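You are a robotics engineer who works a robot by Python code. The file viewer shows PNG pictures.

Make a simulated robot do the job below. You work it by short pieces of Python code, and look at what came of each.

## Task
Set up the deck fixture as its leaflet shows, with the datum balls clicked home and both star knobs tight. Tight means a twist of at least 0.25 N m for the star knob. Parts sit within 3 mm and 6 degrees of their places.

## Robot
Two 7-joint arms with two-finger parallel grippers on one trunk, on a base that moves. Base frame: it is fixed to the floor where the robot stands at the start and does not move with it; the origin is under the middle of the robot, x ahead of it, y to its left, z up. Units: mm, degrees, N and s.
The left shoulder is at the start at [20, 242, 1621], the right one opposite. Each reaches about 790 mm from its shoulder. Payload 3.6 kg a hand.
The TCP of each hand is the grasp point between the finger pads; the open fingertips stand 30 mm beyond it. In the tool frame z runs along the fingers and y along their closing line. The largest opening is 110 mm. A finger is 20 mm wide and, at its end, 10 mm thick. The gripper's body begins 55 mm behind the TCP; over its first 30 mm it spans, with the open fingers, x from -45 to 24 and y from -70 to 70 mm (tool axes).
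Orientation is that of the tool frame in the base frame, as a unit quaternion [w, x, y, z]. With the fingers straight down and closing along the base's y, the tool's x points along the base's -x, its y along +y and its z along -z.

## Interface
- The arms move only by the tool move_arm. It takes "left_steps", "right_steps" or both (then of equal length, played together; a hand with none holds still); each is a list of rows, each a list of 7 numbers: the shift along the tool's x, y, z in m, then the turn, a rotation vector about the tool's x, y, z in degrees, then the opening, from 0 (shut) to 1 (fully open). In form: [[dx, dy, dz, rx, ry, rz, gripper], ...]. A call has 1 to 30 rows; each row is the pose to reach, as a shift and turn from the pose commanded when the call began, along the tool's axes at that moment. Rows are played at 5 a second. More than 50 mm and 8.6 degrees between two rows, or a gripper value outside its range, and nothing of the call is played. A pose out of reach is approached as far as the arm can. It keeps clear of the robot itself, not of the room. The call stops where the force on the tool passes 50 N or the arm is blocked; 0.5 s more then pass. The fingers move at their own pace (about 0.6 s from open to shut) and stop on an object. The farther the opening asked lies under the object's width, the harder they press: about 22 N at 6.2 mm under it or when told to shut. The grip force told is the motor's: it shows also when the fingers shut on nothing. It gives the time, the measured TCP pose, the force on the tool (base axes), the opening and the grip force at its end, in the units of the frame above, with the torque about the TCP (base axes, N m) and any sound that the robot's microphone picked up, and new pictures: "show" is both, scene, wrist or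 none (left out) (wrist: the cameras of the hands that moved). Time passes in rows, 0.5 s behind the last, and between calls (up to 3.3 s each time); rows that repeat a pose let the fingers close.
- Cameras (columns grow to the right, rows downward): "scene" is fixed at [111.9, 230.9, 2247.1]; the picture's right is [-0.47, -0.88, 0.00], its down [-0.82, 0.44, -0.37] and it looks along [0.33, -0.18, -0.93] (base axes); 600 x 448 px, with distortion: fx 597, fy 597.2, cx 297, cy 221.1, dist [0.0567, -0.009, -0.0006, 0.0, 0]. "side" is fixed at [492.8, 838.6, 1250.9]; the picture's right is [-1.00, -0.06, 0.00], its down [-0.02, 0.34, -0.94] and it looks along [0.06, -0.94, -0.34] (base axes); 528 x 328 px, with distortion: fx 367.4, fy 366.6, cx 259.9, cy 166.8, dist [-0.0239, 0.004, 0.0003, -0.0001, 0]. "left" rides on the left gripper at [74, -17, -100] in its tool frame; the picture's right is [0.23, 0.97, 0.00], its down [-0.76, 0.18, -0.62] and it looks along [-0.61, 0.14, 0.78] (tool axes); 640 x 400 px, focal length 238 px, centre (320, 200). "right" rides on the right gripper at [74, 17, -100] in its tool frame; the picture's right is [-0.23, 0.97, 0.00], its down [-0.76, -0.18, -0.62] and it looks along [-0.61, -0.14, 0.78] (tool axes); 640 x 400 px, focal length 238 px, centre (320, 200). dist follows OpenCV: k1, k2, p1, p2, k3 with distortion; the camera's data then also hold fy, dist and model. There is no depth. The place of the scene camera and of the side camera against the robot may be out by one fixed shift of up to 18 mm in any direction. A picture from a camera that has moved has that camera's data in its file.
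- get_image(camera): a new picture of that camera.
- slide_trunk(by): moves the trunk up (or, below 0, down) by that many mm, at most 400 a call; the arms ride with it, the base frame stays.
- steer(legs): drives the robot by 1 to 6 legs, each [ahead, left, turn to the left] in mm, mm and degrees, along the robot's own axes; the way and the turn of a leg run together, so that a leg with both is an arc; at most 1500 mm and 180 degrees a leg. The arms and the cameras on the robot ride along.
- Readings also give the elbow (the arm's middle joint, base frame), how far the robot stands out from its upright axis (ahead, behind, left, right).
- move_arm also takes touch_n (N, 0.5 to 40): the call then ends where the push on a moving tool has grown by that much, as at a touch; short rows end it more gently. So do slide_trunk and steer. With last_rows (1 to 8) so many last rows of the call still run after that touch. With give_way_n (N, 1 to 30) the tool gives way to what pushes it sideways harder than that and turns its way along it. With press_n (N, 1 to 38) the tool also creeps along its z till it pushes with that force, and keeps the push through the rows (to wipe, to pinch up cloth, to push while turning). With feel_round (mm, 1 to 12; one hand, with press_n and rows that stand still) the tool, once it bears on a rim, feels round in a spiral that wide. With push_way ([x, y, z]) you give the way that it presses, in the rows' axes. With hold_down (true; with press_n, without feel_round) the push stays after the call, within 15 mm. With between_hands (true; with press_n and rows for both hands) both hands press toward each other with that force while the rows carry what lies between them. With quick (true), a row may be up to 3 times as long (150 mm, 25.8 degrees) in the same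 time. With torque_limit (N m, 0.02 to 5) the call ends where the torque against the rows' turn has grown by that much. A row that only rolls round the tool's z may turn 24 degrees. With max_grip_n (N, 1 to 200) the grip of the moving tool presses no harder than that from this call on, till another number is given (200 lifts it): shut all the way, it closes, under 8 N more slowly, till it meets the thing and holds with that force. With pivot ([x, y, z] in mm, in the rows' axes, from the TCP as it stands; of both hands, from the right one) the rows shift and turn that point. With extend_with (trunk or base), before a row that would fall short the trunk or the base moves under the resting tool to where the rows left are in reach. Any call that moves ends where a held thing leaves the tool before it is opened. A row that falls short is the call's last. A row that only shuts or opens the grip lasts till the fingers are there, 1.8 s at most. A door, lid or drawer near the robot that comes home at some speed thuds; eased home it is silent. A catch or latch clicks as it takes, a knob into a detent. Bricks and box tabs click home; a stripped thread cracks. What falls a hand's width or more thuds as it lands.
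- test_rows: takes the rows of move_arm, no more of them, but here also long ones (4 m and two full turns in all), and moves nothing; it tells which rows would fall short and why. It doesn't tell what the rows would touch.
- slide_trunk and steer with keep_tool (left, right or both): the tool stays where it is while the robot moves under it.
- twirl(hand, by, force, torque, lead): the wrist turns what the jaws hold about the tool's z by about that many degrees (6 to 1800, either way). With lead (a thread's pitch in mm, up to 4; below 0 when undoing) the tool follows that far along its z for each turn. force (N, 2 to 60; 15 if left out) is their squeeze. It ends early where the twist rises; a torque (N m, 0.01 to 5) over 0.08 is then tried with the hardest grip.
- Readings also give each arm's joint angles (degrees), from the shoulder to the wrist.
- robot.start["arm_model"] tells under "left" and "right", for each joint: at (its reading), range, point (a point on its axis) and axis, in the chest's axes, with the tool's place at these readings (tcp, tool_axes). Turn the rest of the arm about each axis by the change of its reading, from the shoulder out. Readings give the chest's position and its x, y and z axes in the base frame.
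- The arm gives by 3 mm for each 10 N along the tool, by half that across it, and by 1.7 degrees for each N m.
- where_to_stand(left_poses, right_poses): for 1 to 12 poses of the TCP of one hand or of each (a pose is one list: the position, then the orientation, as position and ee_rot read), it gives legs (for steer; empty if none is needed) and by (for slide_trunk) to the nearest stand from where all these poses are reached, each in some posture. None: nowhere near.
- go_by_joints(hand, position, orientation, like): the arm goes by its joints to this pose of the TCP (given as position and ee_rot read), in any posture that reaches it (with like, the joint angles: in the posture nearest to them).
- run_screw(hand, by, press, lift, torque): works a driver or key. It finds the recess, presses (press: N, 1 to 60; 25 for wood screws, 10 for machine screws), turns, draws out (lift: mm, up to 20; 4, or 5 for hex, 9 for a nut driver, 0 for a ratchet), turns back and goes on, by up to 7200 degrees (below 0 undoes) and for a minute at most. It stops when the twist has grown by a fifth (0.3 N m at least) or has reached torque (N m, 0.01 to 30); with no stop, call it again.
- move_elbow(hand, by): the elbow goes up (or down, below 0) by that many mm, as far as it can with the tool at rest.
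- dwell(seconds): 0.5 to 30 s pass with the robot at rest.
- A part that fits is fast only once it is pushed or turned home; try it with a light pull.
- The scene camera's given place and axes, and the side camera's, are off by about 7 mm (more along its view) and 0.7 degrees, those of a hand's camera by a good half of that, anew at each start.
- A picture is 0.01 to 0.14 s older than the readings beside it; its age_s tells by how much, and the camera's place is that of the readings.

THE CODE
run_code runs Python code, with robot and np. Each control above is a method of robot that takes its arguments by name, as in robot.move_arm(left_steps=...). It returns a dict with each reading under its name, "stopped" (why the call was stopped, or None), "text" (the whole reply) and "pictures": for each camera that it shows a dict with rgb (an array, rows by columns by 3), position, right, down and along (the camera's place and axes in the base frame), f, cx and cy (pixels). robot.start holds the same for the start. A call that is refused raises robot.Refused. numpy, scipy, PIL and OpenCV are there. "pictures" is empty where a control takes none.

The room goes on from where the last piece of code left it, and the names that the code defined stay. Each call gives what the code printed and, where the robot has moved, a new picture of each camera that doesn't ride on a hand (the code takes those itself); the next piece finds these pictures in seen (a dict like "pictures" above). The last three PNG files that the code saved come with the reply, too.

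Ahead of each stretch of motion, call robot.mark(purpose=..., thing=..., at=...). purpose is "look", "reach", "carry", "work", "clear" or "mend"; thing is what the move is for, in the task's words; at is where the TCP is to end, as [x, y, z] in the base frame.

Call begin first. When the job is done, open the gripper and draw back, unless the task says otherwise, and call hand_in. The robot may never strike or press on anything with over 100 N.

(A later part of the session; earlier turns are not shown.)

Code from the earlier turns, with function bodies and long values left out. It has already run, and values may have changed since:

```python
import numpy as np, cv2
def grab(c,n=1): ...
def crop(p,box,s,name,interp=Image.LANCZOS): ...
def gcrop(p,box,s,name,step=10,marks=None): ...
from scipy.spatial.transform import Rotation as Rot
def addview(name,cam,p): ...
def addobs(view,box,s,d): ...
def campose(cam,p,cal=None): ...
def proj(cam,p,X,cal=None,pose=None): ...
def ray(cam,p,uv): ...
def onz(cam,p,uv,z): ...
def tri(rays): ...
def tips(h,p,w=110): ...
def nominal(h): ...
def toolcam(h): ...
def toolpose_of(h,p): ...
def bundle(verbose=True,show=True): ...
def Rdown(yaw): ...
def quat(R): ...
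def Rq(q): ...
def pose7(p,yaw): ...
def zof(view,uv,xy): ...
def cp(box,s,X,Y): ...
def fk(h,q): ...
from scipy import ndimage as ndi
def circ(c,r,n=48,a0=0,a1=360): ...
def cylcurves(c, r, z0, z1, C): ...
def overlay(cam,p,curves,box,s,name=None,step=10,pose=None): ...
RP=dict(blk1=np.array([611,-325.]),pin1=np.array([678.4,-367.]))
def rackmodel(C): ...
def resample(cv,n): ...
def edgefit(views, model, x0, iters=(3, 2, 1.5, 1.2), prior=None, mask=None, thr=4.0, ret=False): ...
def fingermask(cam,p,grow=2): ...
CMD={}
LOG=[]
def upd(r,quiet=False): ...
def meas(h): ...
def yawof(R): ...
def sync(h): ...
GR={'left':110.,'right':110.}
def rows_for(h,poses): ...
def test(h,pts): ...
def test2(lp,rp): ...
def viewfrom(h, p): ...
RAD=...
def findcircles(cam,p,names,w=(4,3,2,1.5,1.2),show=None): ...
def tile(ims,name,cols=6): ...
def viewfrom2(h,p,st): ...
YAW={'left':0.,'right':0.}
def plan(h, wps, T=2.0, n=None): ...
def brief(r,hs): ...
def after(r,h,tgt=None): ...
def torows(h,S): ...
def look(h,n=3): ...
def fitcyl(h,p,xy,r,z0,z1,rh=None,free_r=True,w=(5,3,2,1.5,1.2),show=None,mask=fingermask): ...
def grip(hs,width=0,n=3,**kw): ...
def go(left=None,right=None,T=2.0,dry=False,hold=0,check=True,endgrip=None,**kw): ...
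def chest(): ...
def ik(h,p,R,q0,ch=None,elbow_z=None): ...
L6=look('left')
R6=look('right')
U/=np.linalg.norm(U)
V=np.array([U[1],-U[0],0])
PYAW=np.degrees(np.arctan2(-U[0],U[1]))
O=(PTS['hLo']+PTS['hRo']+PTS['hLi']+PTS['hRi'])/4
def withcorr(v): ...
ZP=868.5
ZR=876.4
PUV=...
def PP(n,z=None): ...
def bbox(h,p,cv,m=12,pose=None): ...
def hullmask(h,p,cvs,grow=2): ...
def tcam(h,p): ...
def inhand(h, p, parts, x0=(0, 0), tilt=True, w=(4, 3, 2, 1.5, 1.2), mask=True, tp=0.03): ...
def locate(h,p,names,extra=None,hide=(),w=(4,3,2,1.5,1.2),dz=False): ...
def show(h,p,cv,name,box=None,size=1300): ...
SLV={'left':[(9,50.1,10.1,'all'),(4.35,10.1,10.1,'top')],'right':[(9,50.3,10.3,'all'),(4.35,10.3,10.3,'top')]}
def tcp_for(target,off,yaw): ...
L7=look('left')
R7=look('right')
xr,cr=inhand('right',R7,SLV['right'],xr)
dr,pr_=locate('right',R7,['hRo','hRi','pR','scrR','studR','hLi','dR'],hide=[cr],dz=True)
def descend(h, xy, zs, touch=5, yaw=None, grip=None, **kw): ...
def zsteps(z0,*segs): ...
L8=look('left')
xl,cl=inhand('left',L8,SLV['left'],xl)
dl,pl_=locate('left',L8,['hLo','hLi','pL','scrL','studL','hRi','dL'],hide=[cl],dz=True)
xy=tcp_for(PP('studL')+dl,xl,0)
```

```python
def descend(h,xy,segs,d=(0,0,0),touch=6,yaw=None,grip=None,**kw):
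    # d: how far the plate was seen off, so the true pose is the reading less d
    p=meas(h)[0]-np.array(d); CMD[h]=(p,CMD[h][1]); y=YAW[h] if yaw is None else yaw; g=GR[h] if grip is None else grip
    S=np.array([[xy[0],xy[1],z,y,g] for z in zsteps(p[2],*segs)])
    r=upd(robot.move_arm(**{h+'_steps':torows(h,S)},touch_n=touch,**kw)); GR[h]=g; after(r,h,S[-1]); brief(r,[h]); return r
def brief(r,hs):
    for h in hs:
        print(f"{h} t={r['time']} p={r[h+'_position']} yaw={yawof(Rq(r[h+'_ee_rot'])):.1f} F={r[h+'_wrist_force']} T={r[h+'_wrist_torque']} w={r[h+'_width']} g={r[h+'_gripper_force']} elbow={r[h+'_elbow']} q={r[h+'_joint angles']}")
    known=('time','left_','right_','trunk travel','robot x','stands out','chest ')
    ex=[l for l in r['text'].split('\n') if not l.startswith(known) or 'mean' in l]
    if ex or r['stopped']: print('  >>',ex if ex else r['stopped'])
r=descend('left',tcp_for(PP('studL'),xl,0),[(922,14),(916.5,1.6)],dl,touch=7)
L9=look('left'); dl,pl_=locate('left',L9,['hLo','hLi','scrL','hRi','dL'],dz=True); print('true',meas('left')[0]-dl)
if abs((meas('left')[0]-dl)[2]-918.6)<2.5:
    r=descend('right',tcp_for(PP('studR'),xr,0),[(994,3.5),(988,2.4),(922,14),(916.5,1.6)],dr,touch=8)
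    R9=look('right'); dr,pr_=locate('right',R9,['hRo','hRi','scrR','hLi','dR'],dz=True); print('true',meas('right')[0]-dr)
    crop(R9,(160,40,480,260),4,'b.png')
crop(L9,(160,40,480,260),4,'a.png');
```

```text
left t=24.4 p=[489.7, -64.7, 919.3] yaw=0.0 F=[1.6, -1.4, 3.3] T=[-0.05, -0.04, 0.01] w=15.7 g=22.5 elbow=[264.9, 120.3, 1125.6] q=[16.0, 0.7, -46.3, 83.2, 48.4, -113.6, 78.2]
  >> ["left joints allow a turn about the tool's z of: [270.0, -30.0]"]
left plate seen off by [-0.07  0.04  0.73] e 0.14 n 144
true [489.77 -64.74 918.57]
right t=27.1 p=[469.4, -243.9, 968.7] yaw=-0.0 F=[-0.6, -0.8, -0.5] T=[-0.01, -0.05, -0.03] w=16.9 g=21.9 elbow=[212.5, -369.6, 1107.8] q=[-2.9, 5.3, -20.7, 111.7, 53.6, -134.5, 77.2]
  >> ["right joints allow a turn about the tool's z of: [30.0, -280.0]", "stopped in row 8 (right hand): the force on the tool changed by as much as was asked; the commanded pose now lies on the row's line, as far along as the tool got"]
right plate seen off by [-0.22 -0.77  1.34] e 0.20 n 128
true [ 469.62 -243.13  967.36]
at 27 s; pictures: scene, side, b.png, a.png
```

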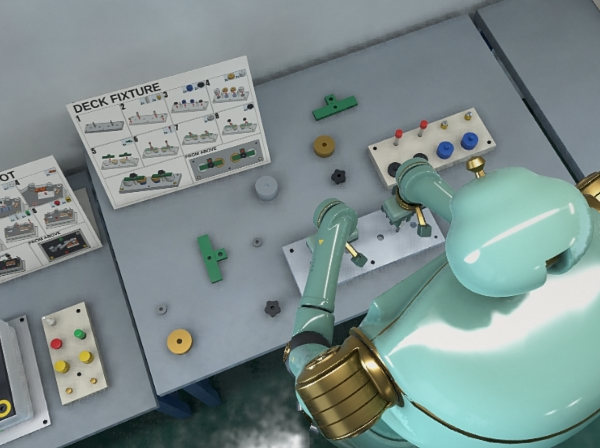

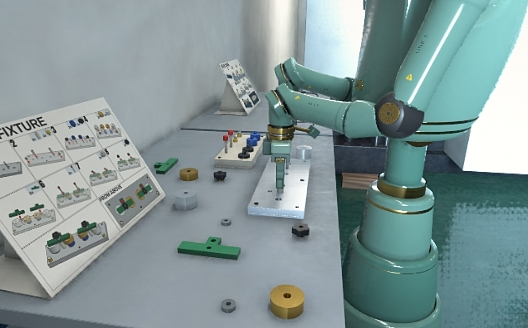

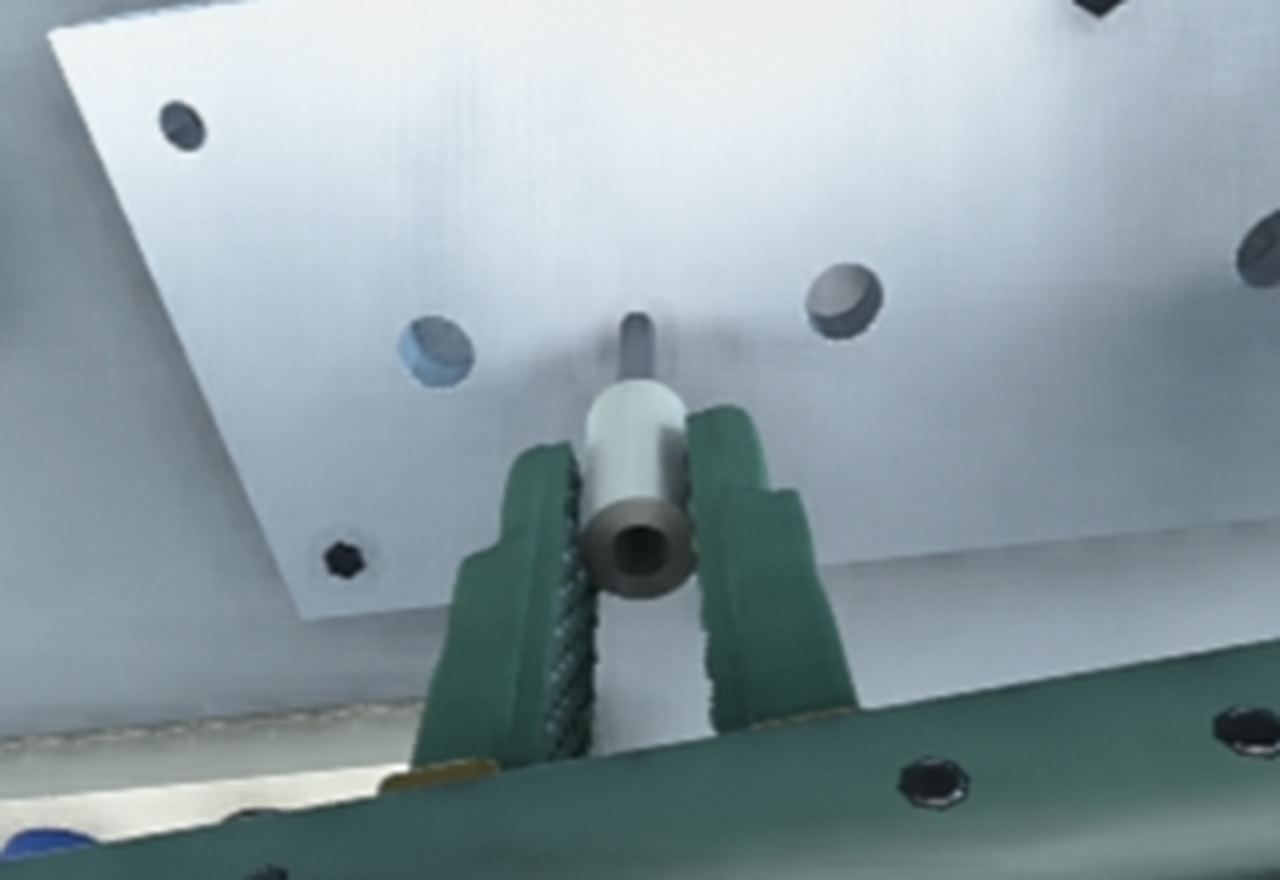

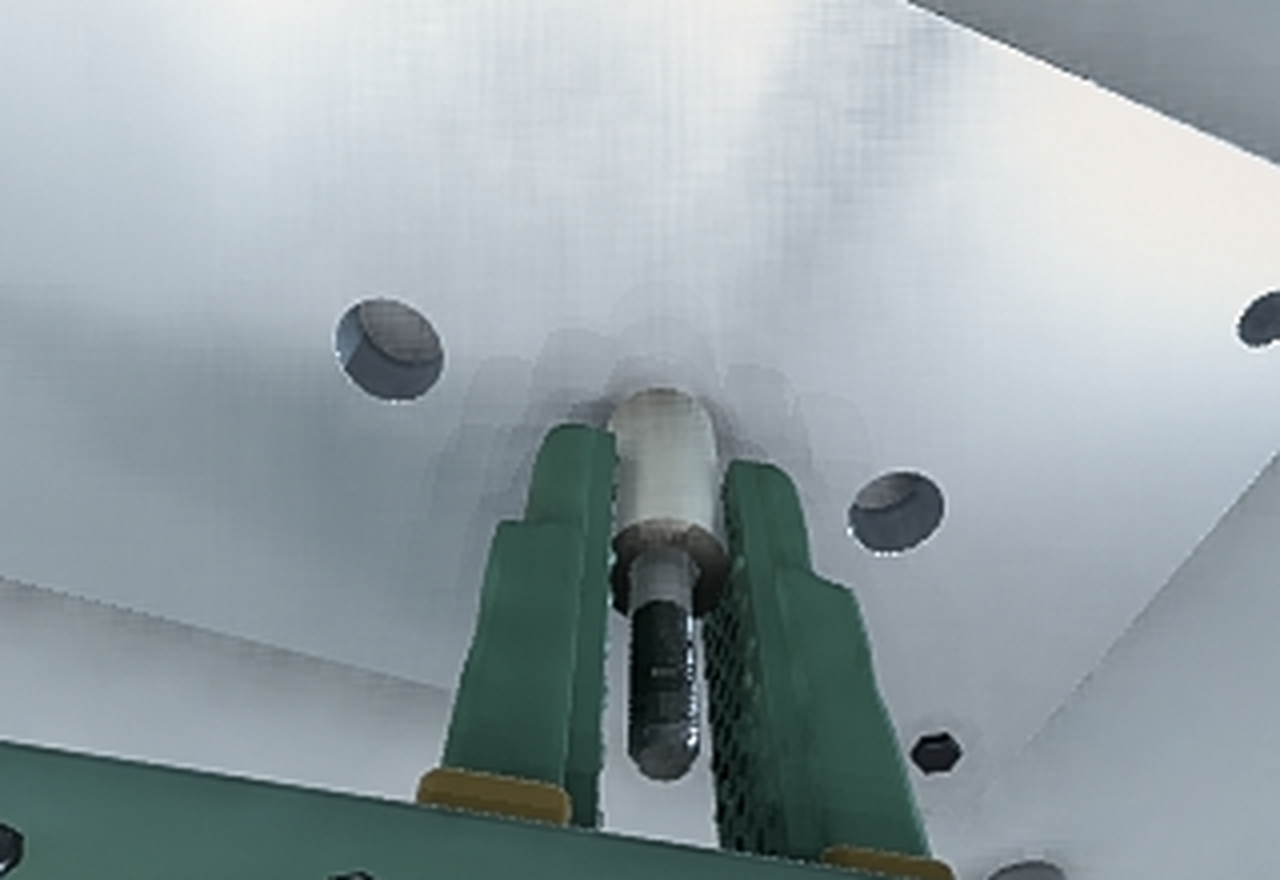

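```python
r=descend('right',tcp_for(PP('studR'),xr,0),[(922,14),(916.7,1.6)],dr,touch=8)
R9=look('right'); dr,pr_=locate('right',R9,['hRo','hRi','scrR','hLi','dR'],dz=True); print('true',meas('right')[0]-dr)
crop(R9,(160,40,480,260),4,'b.png');
# where the rack's parts are in the earlier right-hand picture
def ballmodel(c,z0,C,rc=8,hc=10):
    return cylcurves(c,rc,z0,z0+hc,C)
cam,p,pose=withcorr('R6')
cv=[]
for n in('ball1','ball2'): cv+=ballmodel(RP[n],ZR,pose[0])+[circ([*RP[n],ZR+20],6)]
overlay('right',R6,cv,(105,220,195,260),14,'a.png',5,pose=pose);
```

```text
right t=30.1 p=[470.3, -242.6, 919.1] yaw=-0.0 F=[2.6, -2.0, 0.8] T=[0.01, 0.0, -0.01] w=16.9 g=22.1 elbow=[220.7, -394.3, 1110.1] q=[-2.0, 9.3, -25.0, 102.6, 46.7, -117.8, 71.2]
  >> ["right joints allow a turn about the tool's z of: [40.0, -270.0]"]
right plate seen off by [0.59 0.18 1.4 ] e 0.20 n 110
true [ 469.71 -242.78  917.7 ]
at 30 s; pictures: scene, side, b.png, a.png
```

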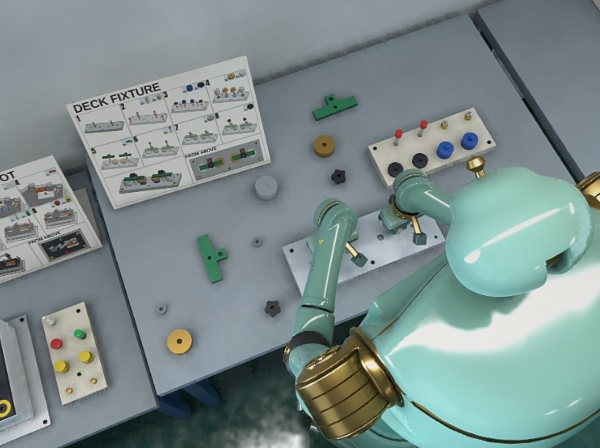

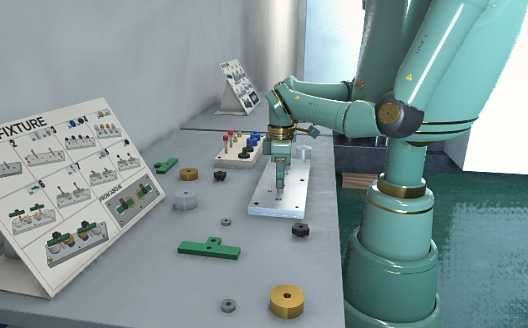

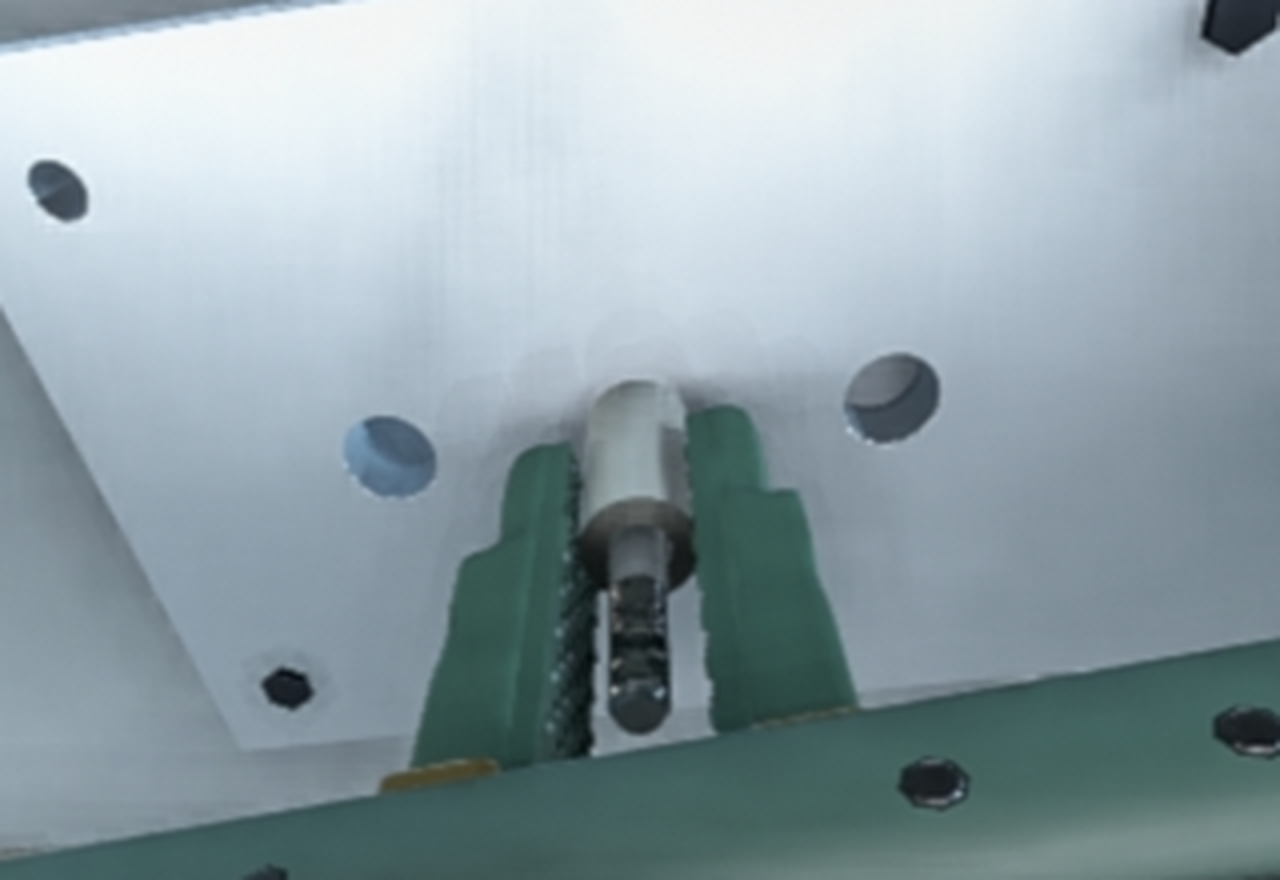

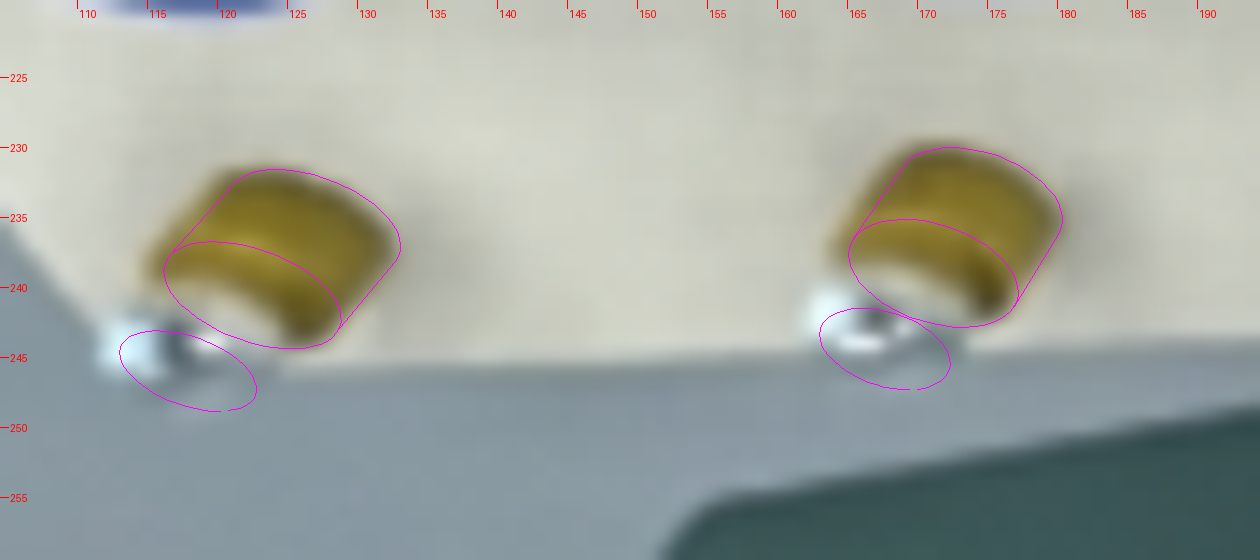

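```python
def go(left=None,right=None,T=2.0,dry=False,hold=0,check=True,endgrip=None,pregrip=None,**kw):
    W={h:w for h,w in(('left',left),('right',right)) if w}
    old=dict(GR); pre={}
    if pregrip is not None:
        for h in W:
            g=pregrip.get(h) if isinstance(pregrip,dict) else pregrip
            if g is not None: GR[h]=g
            pre[h]=np.array([*CMD[h][0],YAW[h],GR[h]])
    N=max(len(plan(h,w,T)) for h,w in W.items()); S={h:plan(h,w,T,N) for h,w in W.items()}
    GR.update(old)
    if pre: S={h:np.vstack([pre[h],pre[h],S[h]]) for h in S}; N+=2
    if hold: S={h:np.vstack([s]+[s[-1:]]*hold) for h,s in S.items()}
    N+=hold
    if endgrip is not None:
        for h in S:
            g=endgrip.get(h) if isinstance(endgrip,dict) else endgrip
            e=S[h][-1].copy()
            if g is not None: e[4]=g
            S[h]=np.vstack([S[h],S[h][-1],e,e])
        N+=3
    if N>30: raise Exception(f'too many rows {N}')
    args={h+'_steps':torows(h,S[h]) for h in S}
    if dry or check:
        t=robot.test_rows(**args)['text']
        if dry: print(N,'rows;',t); return S
        if 'every row is in reach' not in t: raise Exception(t)
    r=upd(robot.move_arm(**args,**kw))
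    for h in S: GR[h]=S[h][-1][4]; after(r,h,S[h][-1])
    brief(r,list(S)); return r
YR=PYAW+90; YL=PYAW-90
RP['ball1']=np.array([663.3,-506.5]); RP['ball2']=np.array([655.7,-576.1])
pl=CMD['left'][0]; pr=CMD['right'][0]
robot.mark(purpose='reach',thing='first datum ball (letting go of the sleeves)',at=[663,-506,908])
r=go(left=[([pl[0],pl[1],992],0,34,30),([476,345,1020],YL,76)],
     right=[([pr[0],pr[1],992],0,34,30),([640,-485,990],YR-8,38),([*RP['ball1'],950],YR,38,25)],pregrip=34)
R10=look('right'); crop(R10,(0,0,640,300),2.5,'a.png');
```

```text
left t=34.5 p=[477.6, 345.6, 1019.6] yaw=-96.3 F=[0.2, -0.4, 0.3] T=[0.0, -0.03, 0.03] w=76.2 g=0.1 elbow=[189.0, 359.7, 1207.9] q=[4.7, 47.8, -7.7, 99.3, 86.2, -115.3, -50.9]
right t=34.5 p=[661.8, -507.4, 947.6] yaw=83.8 F=[-0.3, -0.5, -0.1] T=[0.0, 0.03, 0.0] w=37.0 g=0.1 elbow=[379.3, -492.3, 1197.9] q=[30.7, 30.9, -16.2, 56.2, 65.9, -99.9, -53.1]
  >> ["left joints allow a turn about the tool's z of: [120.0, -220.0]", "right joints allow a turn about the tool's z of: [280.0, -120.0]"]
at 34 s; pictures: scene, side, a.png
```

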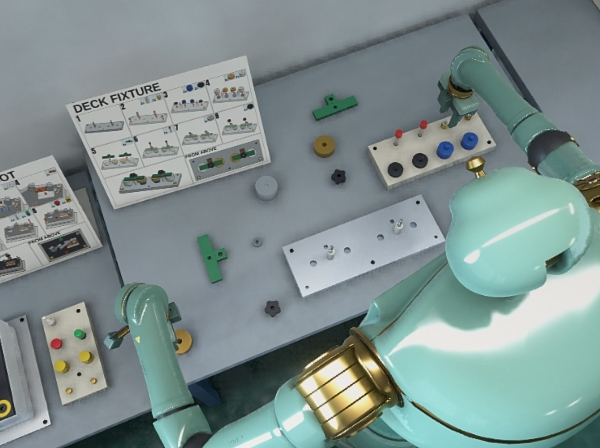

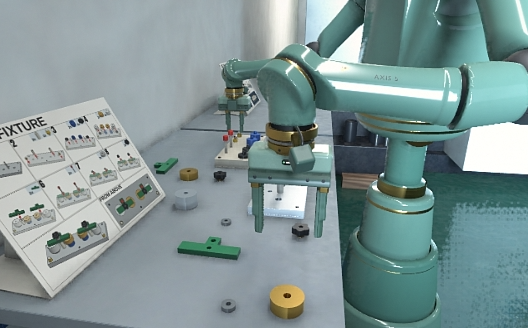

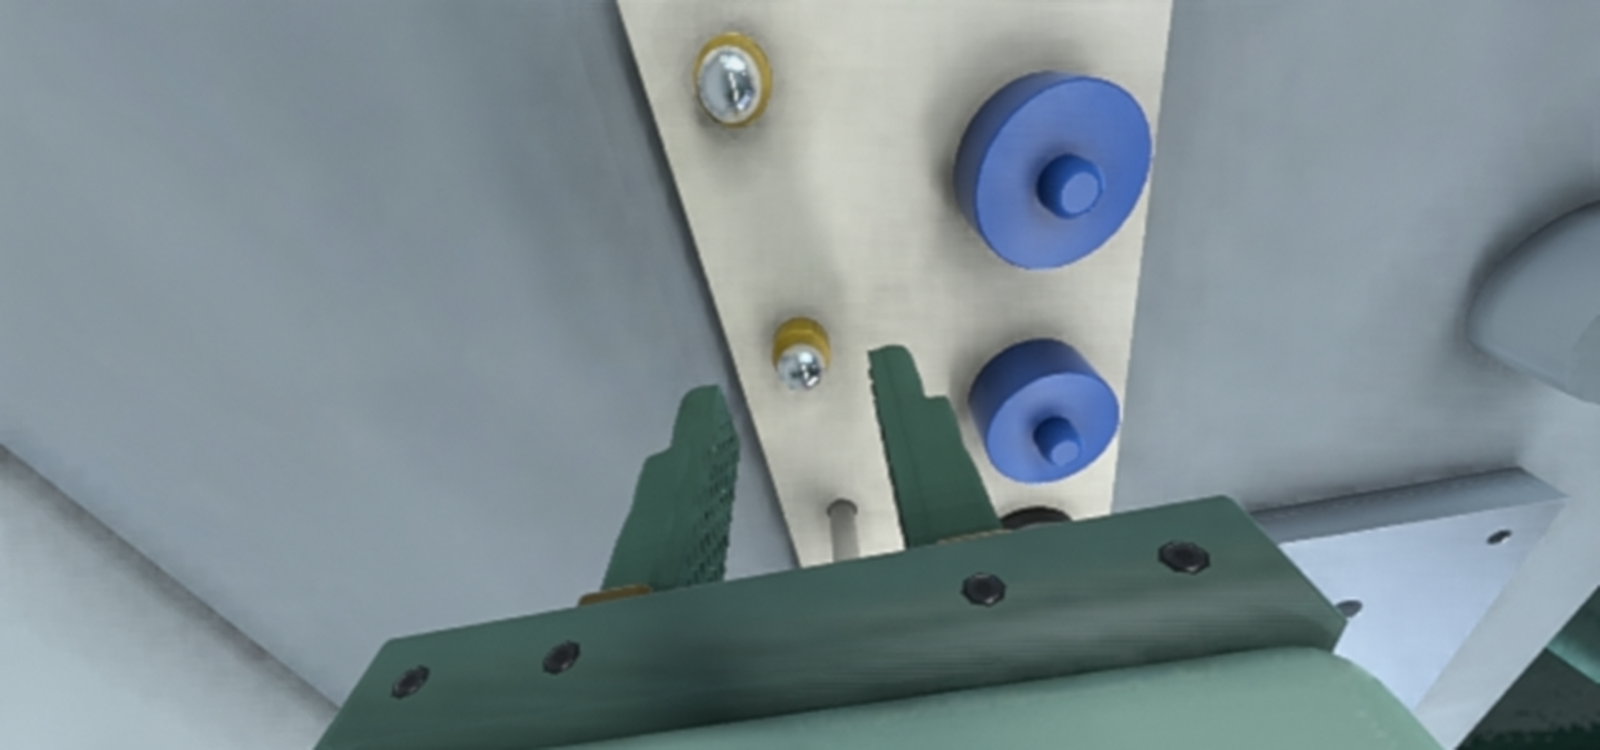

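```python
def sphere_outline(c,r,C,n=32):
    c=np.array(c,float); d=C-c; D=np.linalg.norm(d); d/=D; a=np.cross(d,[0.3,0.9,0.1]); a/=np.linalg.norm(a); b=np.cross(d,a); t=np.linspace(0,2*np.pi*0.999,n)
    return c+d*r*r/D+r*np.sqrt(1-r*r/D/D)*(np.outer(np.cos(t),a)+np.outer(np.sin(t),b))
def m(x,C):
    cv=[]
    for i in(0,1): cv+=cylcurves(x[2*i:2*i+2],x[4],x[5],x[5]+x[6],C)
    return cv
x,e,k=edgefit([('right',R10,None)],m,[596.9,-464.2,589.3,-533.8,20,ZR,22],prior=[3,3,3,3,.05,3,2],mask=fingermask,ret=True,iters=(5,3,2,1.5,1.2)); print(x,e,k); cv=m(x,campose('right',R10)[0]); zr=x[5]
RP['blue1']=x[:2].copy(); RP['blue2']=x[2:4].copy()
def mb(x,C):
    cv=[]
    for i in(0,1): cv+=cylcurves(x[2*i:2*i+2],x[4],zr,zr+x[5],C)[1:]+[sphere_outline([*x[2*i:2*i+2],zr+x[6]],x[7],C)]
    return cv
y,e,k=edgefit([('right',R10,None)],mb,[*RP['ball1'],*RP['ball2'],8,12,18,6],prior=[3,3,3,3,1,3,3,1],mask=fingermask,ret=True,iters=(4,3,2,1.5,1.2)); print(y,e,k)
C=campose('right',R10)[0]; cv+=mb(y,C)+[circ([*y[:2],zr+y[5]],y[4]),circ([*y[2:4],zr+y[5]],y[4])]
for n in('blue1','blue2'): cv+=cylcurves(RP[n],5.5,zr+x[6],zr+x[6]+10,C)
overlay('right',R10,cv,(260,0,470,205),6,'a.png'); overlay('right',R10,cv,(295,115,345,170),16,'b.png');
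```

```text
[ 595.44 -461.01  587.85 -531.58   19.99  875.02   24.01] 0.16057491747295088 151
[ 662.01 -503.88  657.01 -574.85    8.96   11.99   13.      5.48] 0.1514593129605457 102
at 34 s; pictures: a.png, b.png
```

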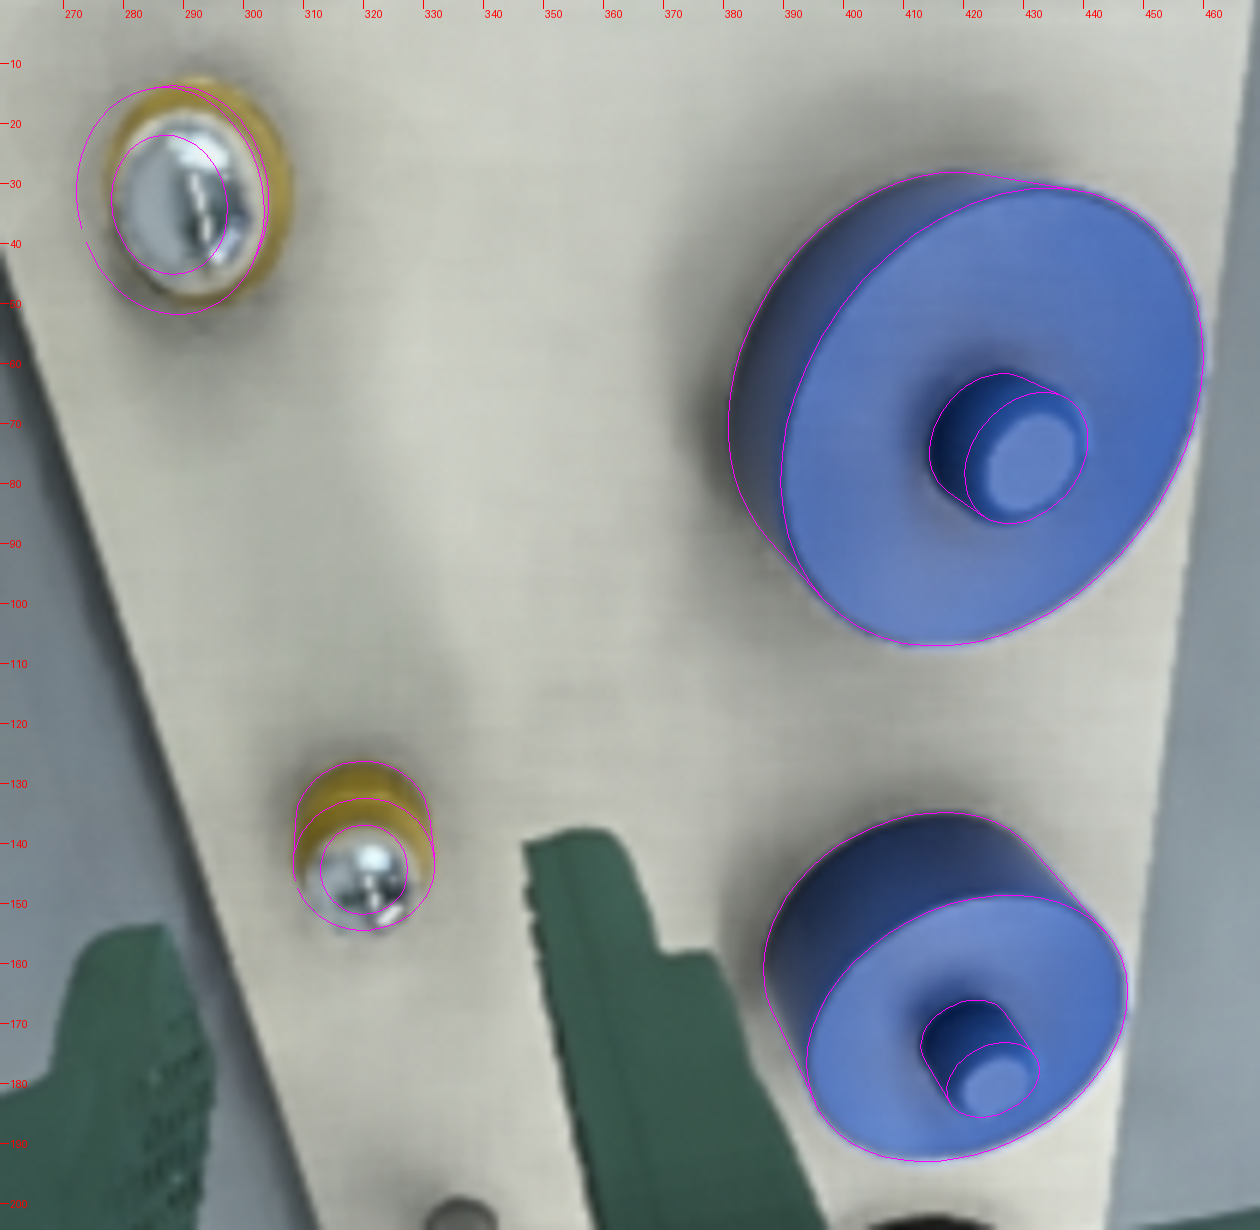

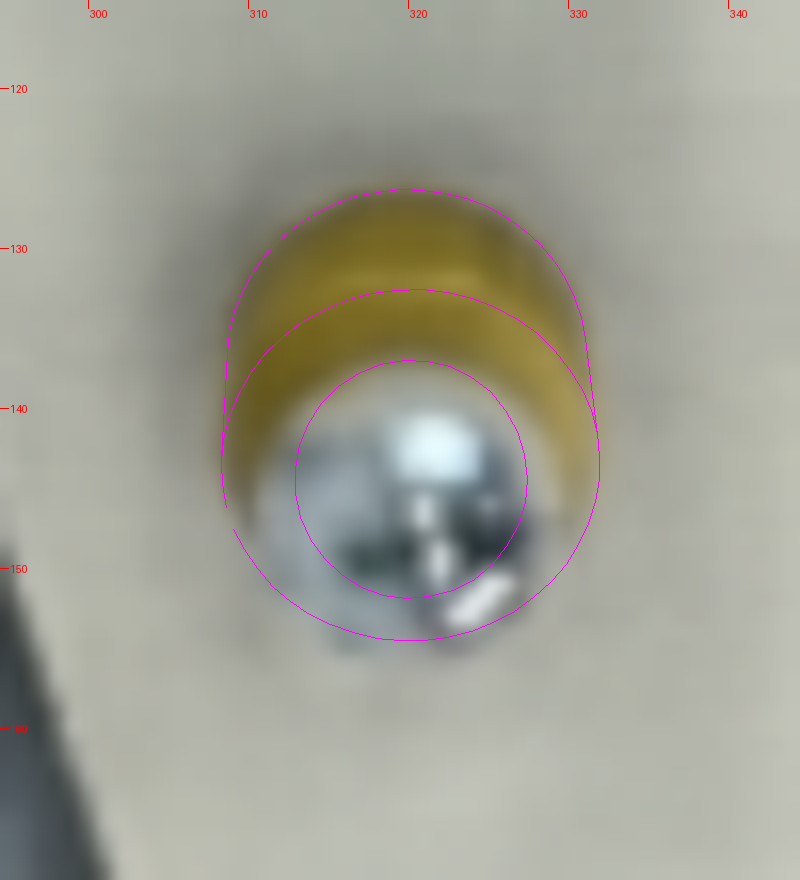

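```python
def here(h,d=(0,0,0)): CMD[h]=(meas(h)[0]-np.array(d),CMD[h][1])
here('right')
robot.mark(purpose='reach',thing='first datum ball',at=[662,-504,907])
r=go(right=[([662.0,-503.9,935],YR,34,14),([662.0,-503.9,906.5],YR,30,14)],endgrip=0)
R11=look('right')
p=CMD['right'][0]
robot.mark(purpose='carry',thing='first datum ball to the left corner hole',at=[448,22,900])
r=descend('right',p[:2],[(p[2]+36,9)],touch=15)
R12=look('right')
tile([crop(R11,(270,100,370,200),7,'a.png'),crop(R12,(270,100,370,200),7,'a.png')],'a.png')
gcrop(grab('side',3),(210,100,270,160),14,'b.png',5);
```

```text
right t=36.5 p=[663.1, -504.8, 910.0] yaw=83.8 F=[1.7, -0.7, 1.3] T=[0.0, 0.04, -0.03] w=25.3 g=0.1 elbow=[391.5, -474.7, 1198.0] q=[33.2, 28.0, -18.6, 45.5, 60.8, -89.6, -60.0]
  >> ['left_mean force: [0.4, -0.16, 0.02]', 'right_mean force: [-0.89, -1.26, 9.66]', "right joints allow a turn about the tool's z of: [270.0, -110.0]", 'stops so far: 1, the hardest at 63 N', 'stopped in row 7 (right hand): the force on the tool passed its limit at 63 N (the readings are from after the stop); the commanded pose is now the measured one']
right t=38.3 p=[661.3, -504.2, 946.2] yaw=83.7 F=[0.4, -0.2, -0.5] T=[0.02, -0.01, -0.01] w=16.6 g=22.1 elbow=[377.2, -489.9, 1198.0] q=[30.5, 30.6, -16.4, 56.6, 65.3, -99.6, -52.6]
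  >> ["right joints allow a turn about the tool's z of: [280.0, -120.0]", 'stops so far: 1, the hardest at 63 N']
at 38 s; hardest force stop 63 N; pictures: scene, side, a.png, b.png
```

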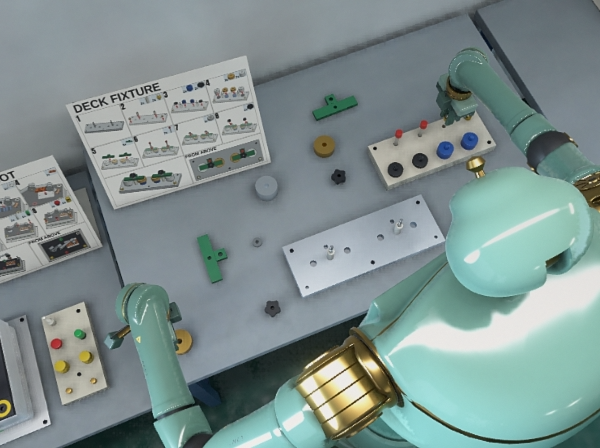

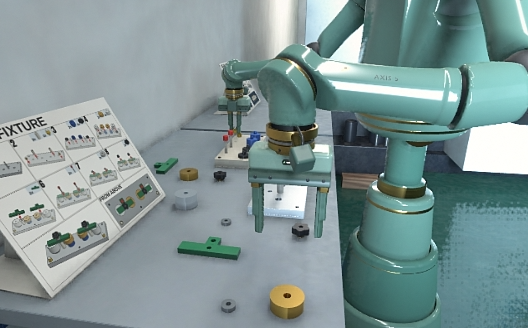

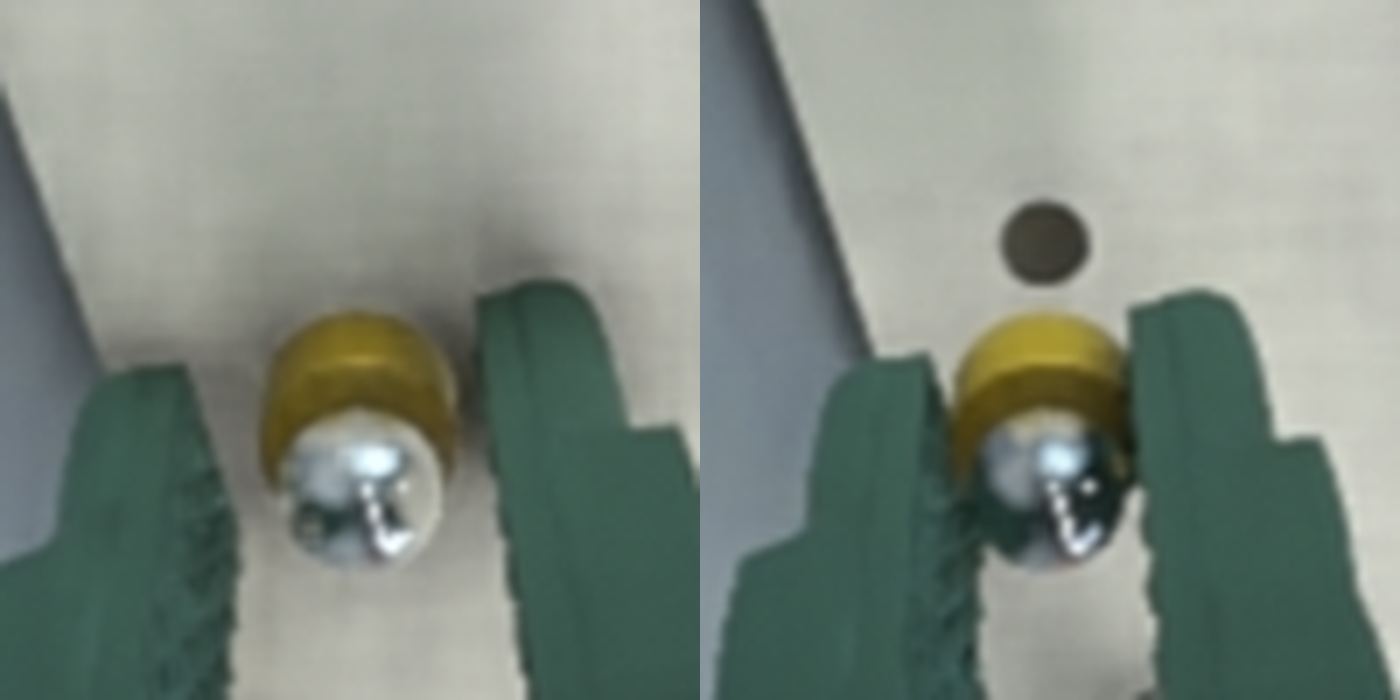

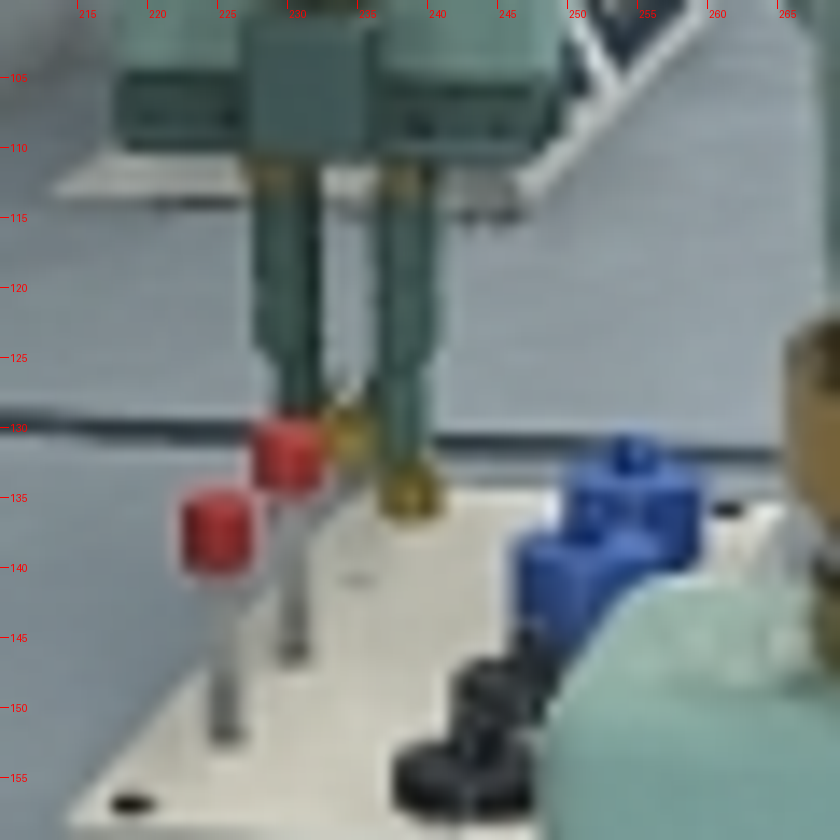

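```python
print(LOG[-2]['text'])
def m(x,C):
    cv=[]
    for i in(0,1): cv+=cylcurves(x[2*i:2*i+2],20,x[4],x[4]+24,C)
    return cv
for nm,P_ in(('R10',R10),('R11',R11),('R12',R12)):
    x,e,k=edgefit([('right',P_,None)],m,[595.4,-461,587.9,-531.6,875.5],prior=[5,5,5,5,5],mask=fingermask,ret=True,iters=(6,4,3,2,1.5,1.2)); print(nm,x,e,k,'tcp',P_['tcp'],'tips over rack',P_['tcp'][2]-30-x[4],np.degrees(Rot.from_matrix(P_['Rt']@Rdown(YR).T).as_rotvec()))
q=tcam('right',R11); w=25.3
cv=[np.array([[10,s*w/2,0],[10,s*w/2,30],[-10,s*w/2,30],[-10,s*w/2,0]]) for s in(-1,1)]
overlay('right',q,cv,(270,110,380,200),10,'a.png'); crop(R11,(0,0,640,300),2.5,'b.png');
```

```text
time: 36.5
left_position: [477.5, 345.6, 1019.5]
left_ee_rot: [-0.001, 0.745, 0.667, 0.001]
left_wrist_force: [0.4, -0.2, 0.4]
left_mean force: [0.4, -0.16, 0.02]
left_wrist_torque: [0.03, 0.03, 0.0]
left_width: 76.2
left_gripper_force: 0.0
left_joint angles: [4.7, 47.8, -7.8, 99.4, 86.2, -115.3, -50.7]
left_elbow: [189.0, 359.7, 1207.9]
right_position: [663.1, -504.8, 910.0]
right_ee_rot: [0.0, -0.668, 0.745, 0.0]
right_wrist_force: [1.7, -0.7, 1.3]
right_mean force: [-0.89, -1.26, 9.66]
right_wrist_torque: [0.0, 0.04, -0.03]
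right_width: 25.3
right_gripper_force: 0.1
right_joint angles: [33.2, 28.0, -18.6, 45.5, 60.8, -89.6, -60.0]
right_elbow: [391.5, -474.7, 1198.0]
right joints allow a turn about the tool's z of: [270.0, -110.0]
trunk travel left (down, up): [-533.0, 230.0]
robot x, y, heading: [159.9, -116.6, 5.0]
stands out: [527.0, 296.0, 543.0, 528.0]
chest position: [165.9, -114.3, 1419.5]
chest axes: [[0.996, 0.087, -0.0189], [-0.087, 0.9962, -0.0002], [0.0188, 0.0018, 0.9998]]
stops so far: 1, the hardest at 63 N
stopped in row 7 (right hand): the force on the tool passed its limit at 63 N (the readings are from after the stop); the commanded pose is now the measured one
R10 [ 595.46 -461.02  587.87 -531.6   875.03] 0.14849256192728555 152 tcp [ 661.8 -507.4  947.6] tips over rack 42.57348340826513 [0.34 0.31 0.08]
R11 [ 596.08 -462.16  588.61 -532.71  875.79] 0.11802510703275924 125 tcp [ 663.1 -504.8  910. ] tips over rack 4.211719613043101 [0. 0. 0.]
R12 [ 595.22 -461.44  587.57 -531.98  875.58] 0.16047487898928106 141 tcp [ 661.3 -504.2  946.2] tips over rack 40.62080548864287 [ 0.    0.   -0.08]
at 38 s; pictures: a.png, b.png
```

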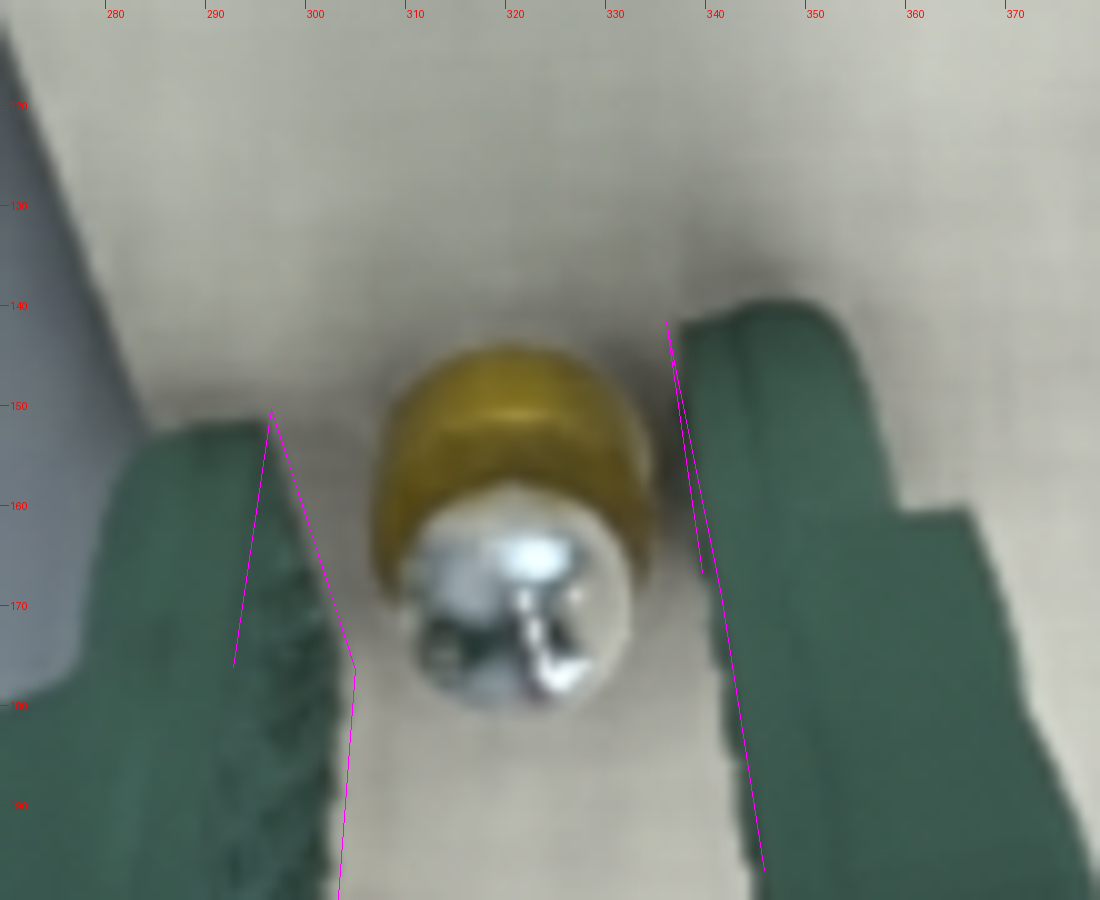

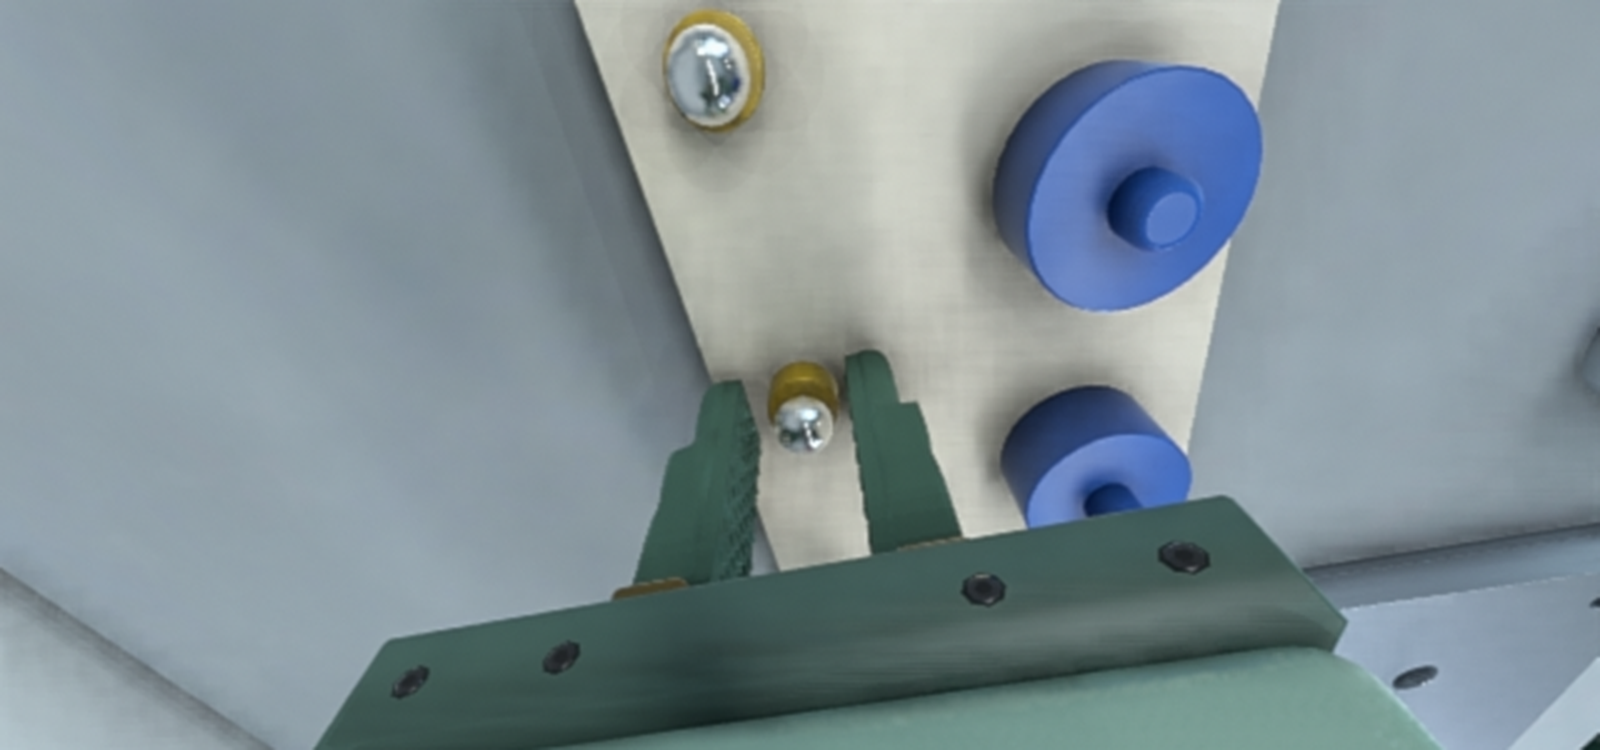

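```python
def ballinhand(h,p,zb=34.2,x0=(0,0)):
    q=tcam(h,p)
    def m(x,C):
        cv=cylcurves(x[:2],9,x[3],x[3]-10,C)[1:]+[sphere_outline([x[0],x[1],x[3]-x[4]],7,C)]
        return [c+np.stack([x[2]*(x[3]-c[:,2]),0*c[:,0],0*c[:,0]],1) for c in cv]
    x,e,k=edgefit([(h,q,None)],m,[*x0,0,zb,16.5],prior=[10,3,.01,.3,1],mask=lambda c,pp:fingermask(c,pp,1),ret=True,iters=(4,3,2,1.5,1.2))
    print('ball in hand',x,e.round(2),k); return x,[p['tcp']+c@p['Rt'].T for c in m(x,campose(h,q)[0])]
xb,cb=ballinhand('right',R12); show('right',R12,cb,'c.png')
p=CMD['right'][0]; t=tcp_for(PP('dL'),xb,YR)
W=[([p[0]-5,p[1]+10,1005],YR,0),([t[0]+12,t[1]-40,1005],YR,0),([*t,975],YR,0,30),([*t,934],YR,0,20)]
go(right=W,dry=True);
```

```text
ball in hand [ 0.04 -0.44 -0.   34.3  16.21] 0.08 45
20 rows; every row is in reach
at 38 s; pictures: scene, side, c.png
```

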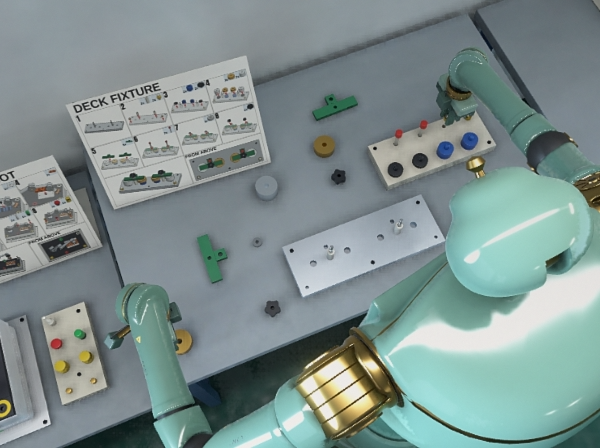

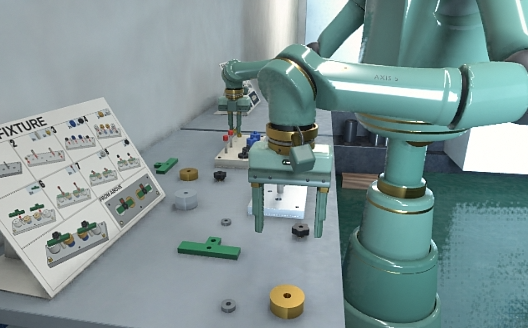

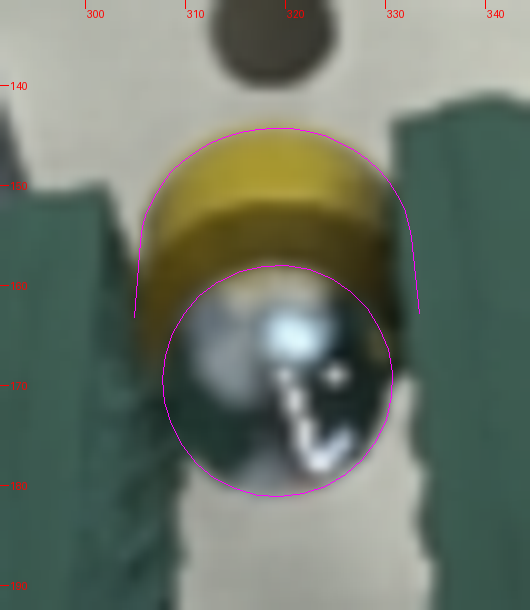

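```python
robot.mark(purpose='carry',thing='first datum ball to the left corner hole',at=[448,22,903])
r=go(right=W)
R13=look('right'); xb,cb=ballinhand('right',R13,x0=xb[:2])
d,cv=locate('right',R13,['dL','hLo','pL','scrL'],hide=[cb],dz=True)
d1,cv1=locate('right',R13,['dL'],hide=[cb],dz=False)
print('true',meas('right')[0]-d,'want',tcp_for(PP('dL'),xb,YR))
show('right',R13,cb+cv,'a.png',(100,0,420,220)); gcrop(grab('side',3),(260,150,330,220),12,'b.png',5);
```

```text
right t=42.6 p=[448.0, 21.6, 933.8] yaw=83.8 F=[-0.6, 0.8, 0.6] T=[-0.02, 0.02, 0.01] w=16.6 g=22.0 elbow=[362.8, -252.5, 1168.3] q=[32.5, -11.0, -73.9, 66.7, 60.2, -105.0, 24.9]
  >> ["right joints allow a turn about the tool's z of: [0.0, -200.0]", 'stops so far: 1, the hardest at 63 N']
ball in hand [-4.02 -1.49 -0.01 43.29 17.57] 0.12 48
right plate seen off by [0.32 0.86 0.63] e 0.07 n 75
right plate seen off by [ 0.42  1.09 -0.  ] e 0.06 n 25
true [447.68  20.74 933.17] want [446.46  18.35]
at 43 s; pictures: scene, side, a.png, b.png
```

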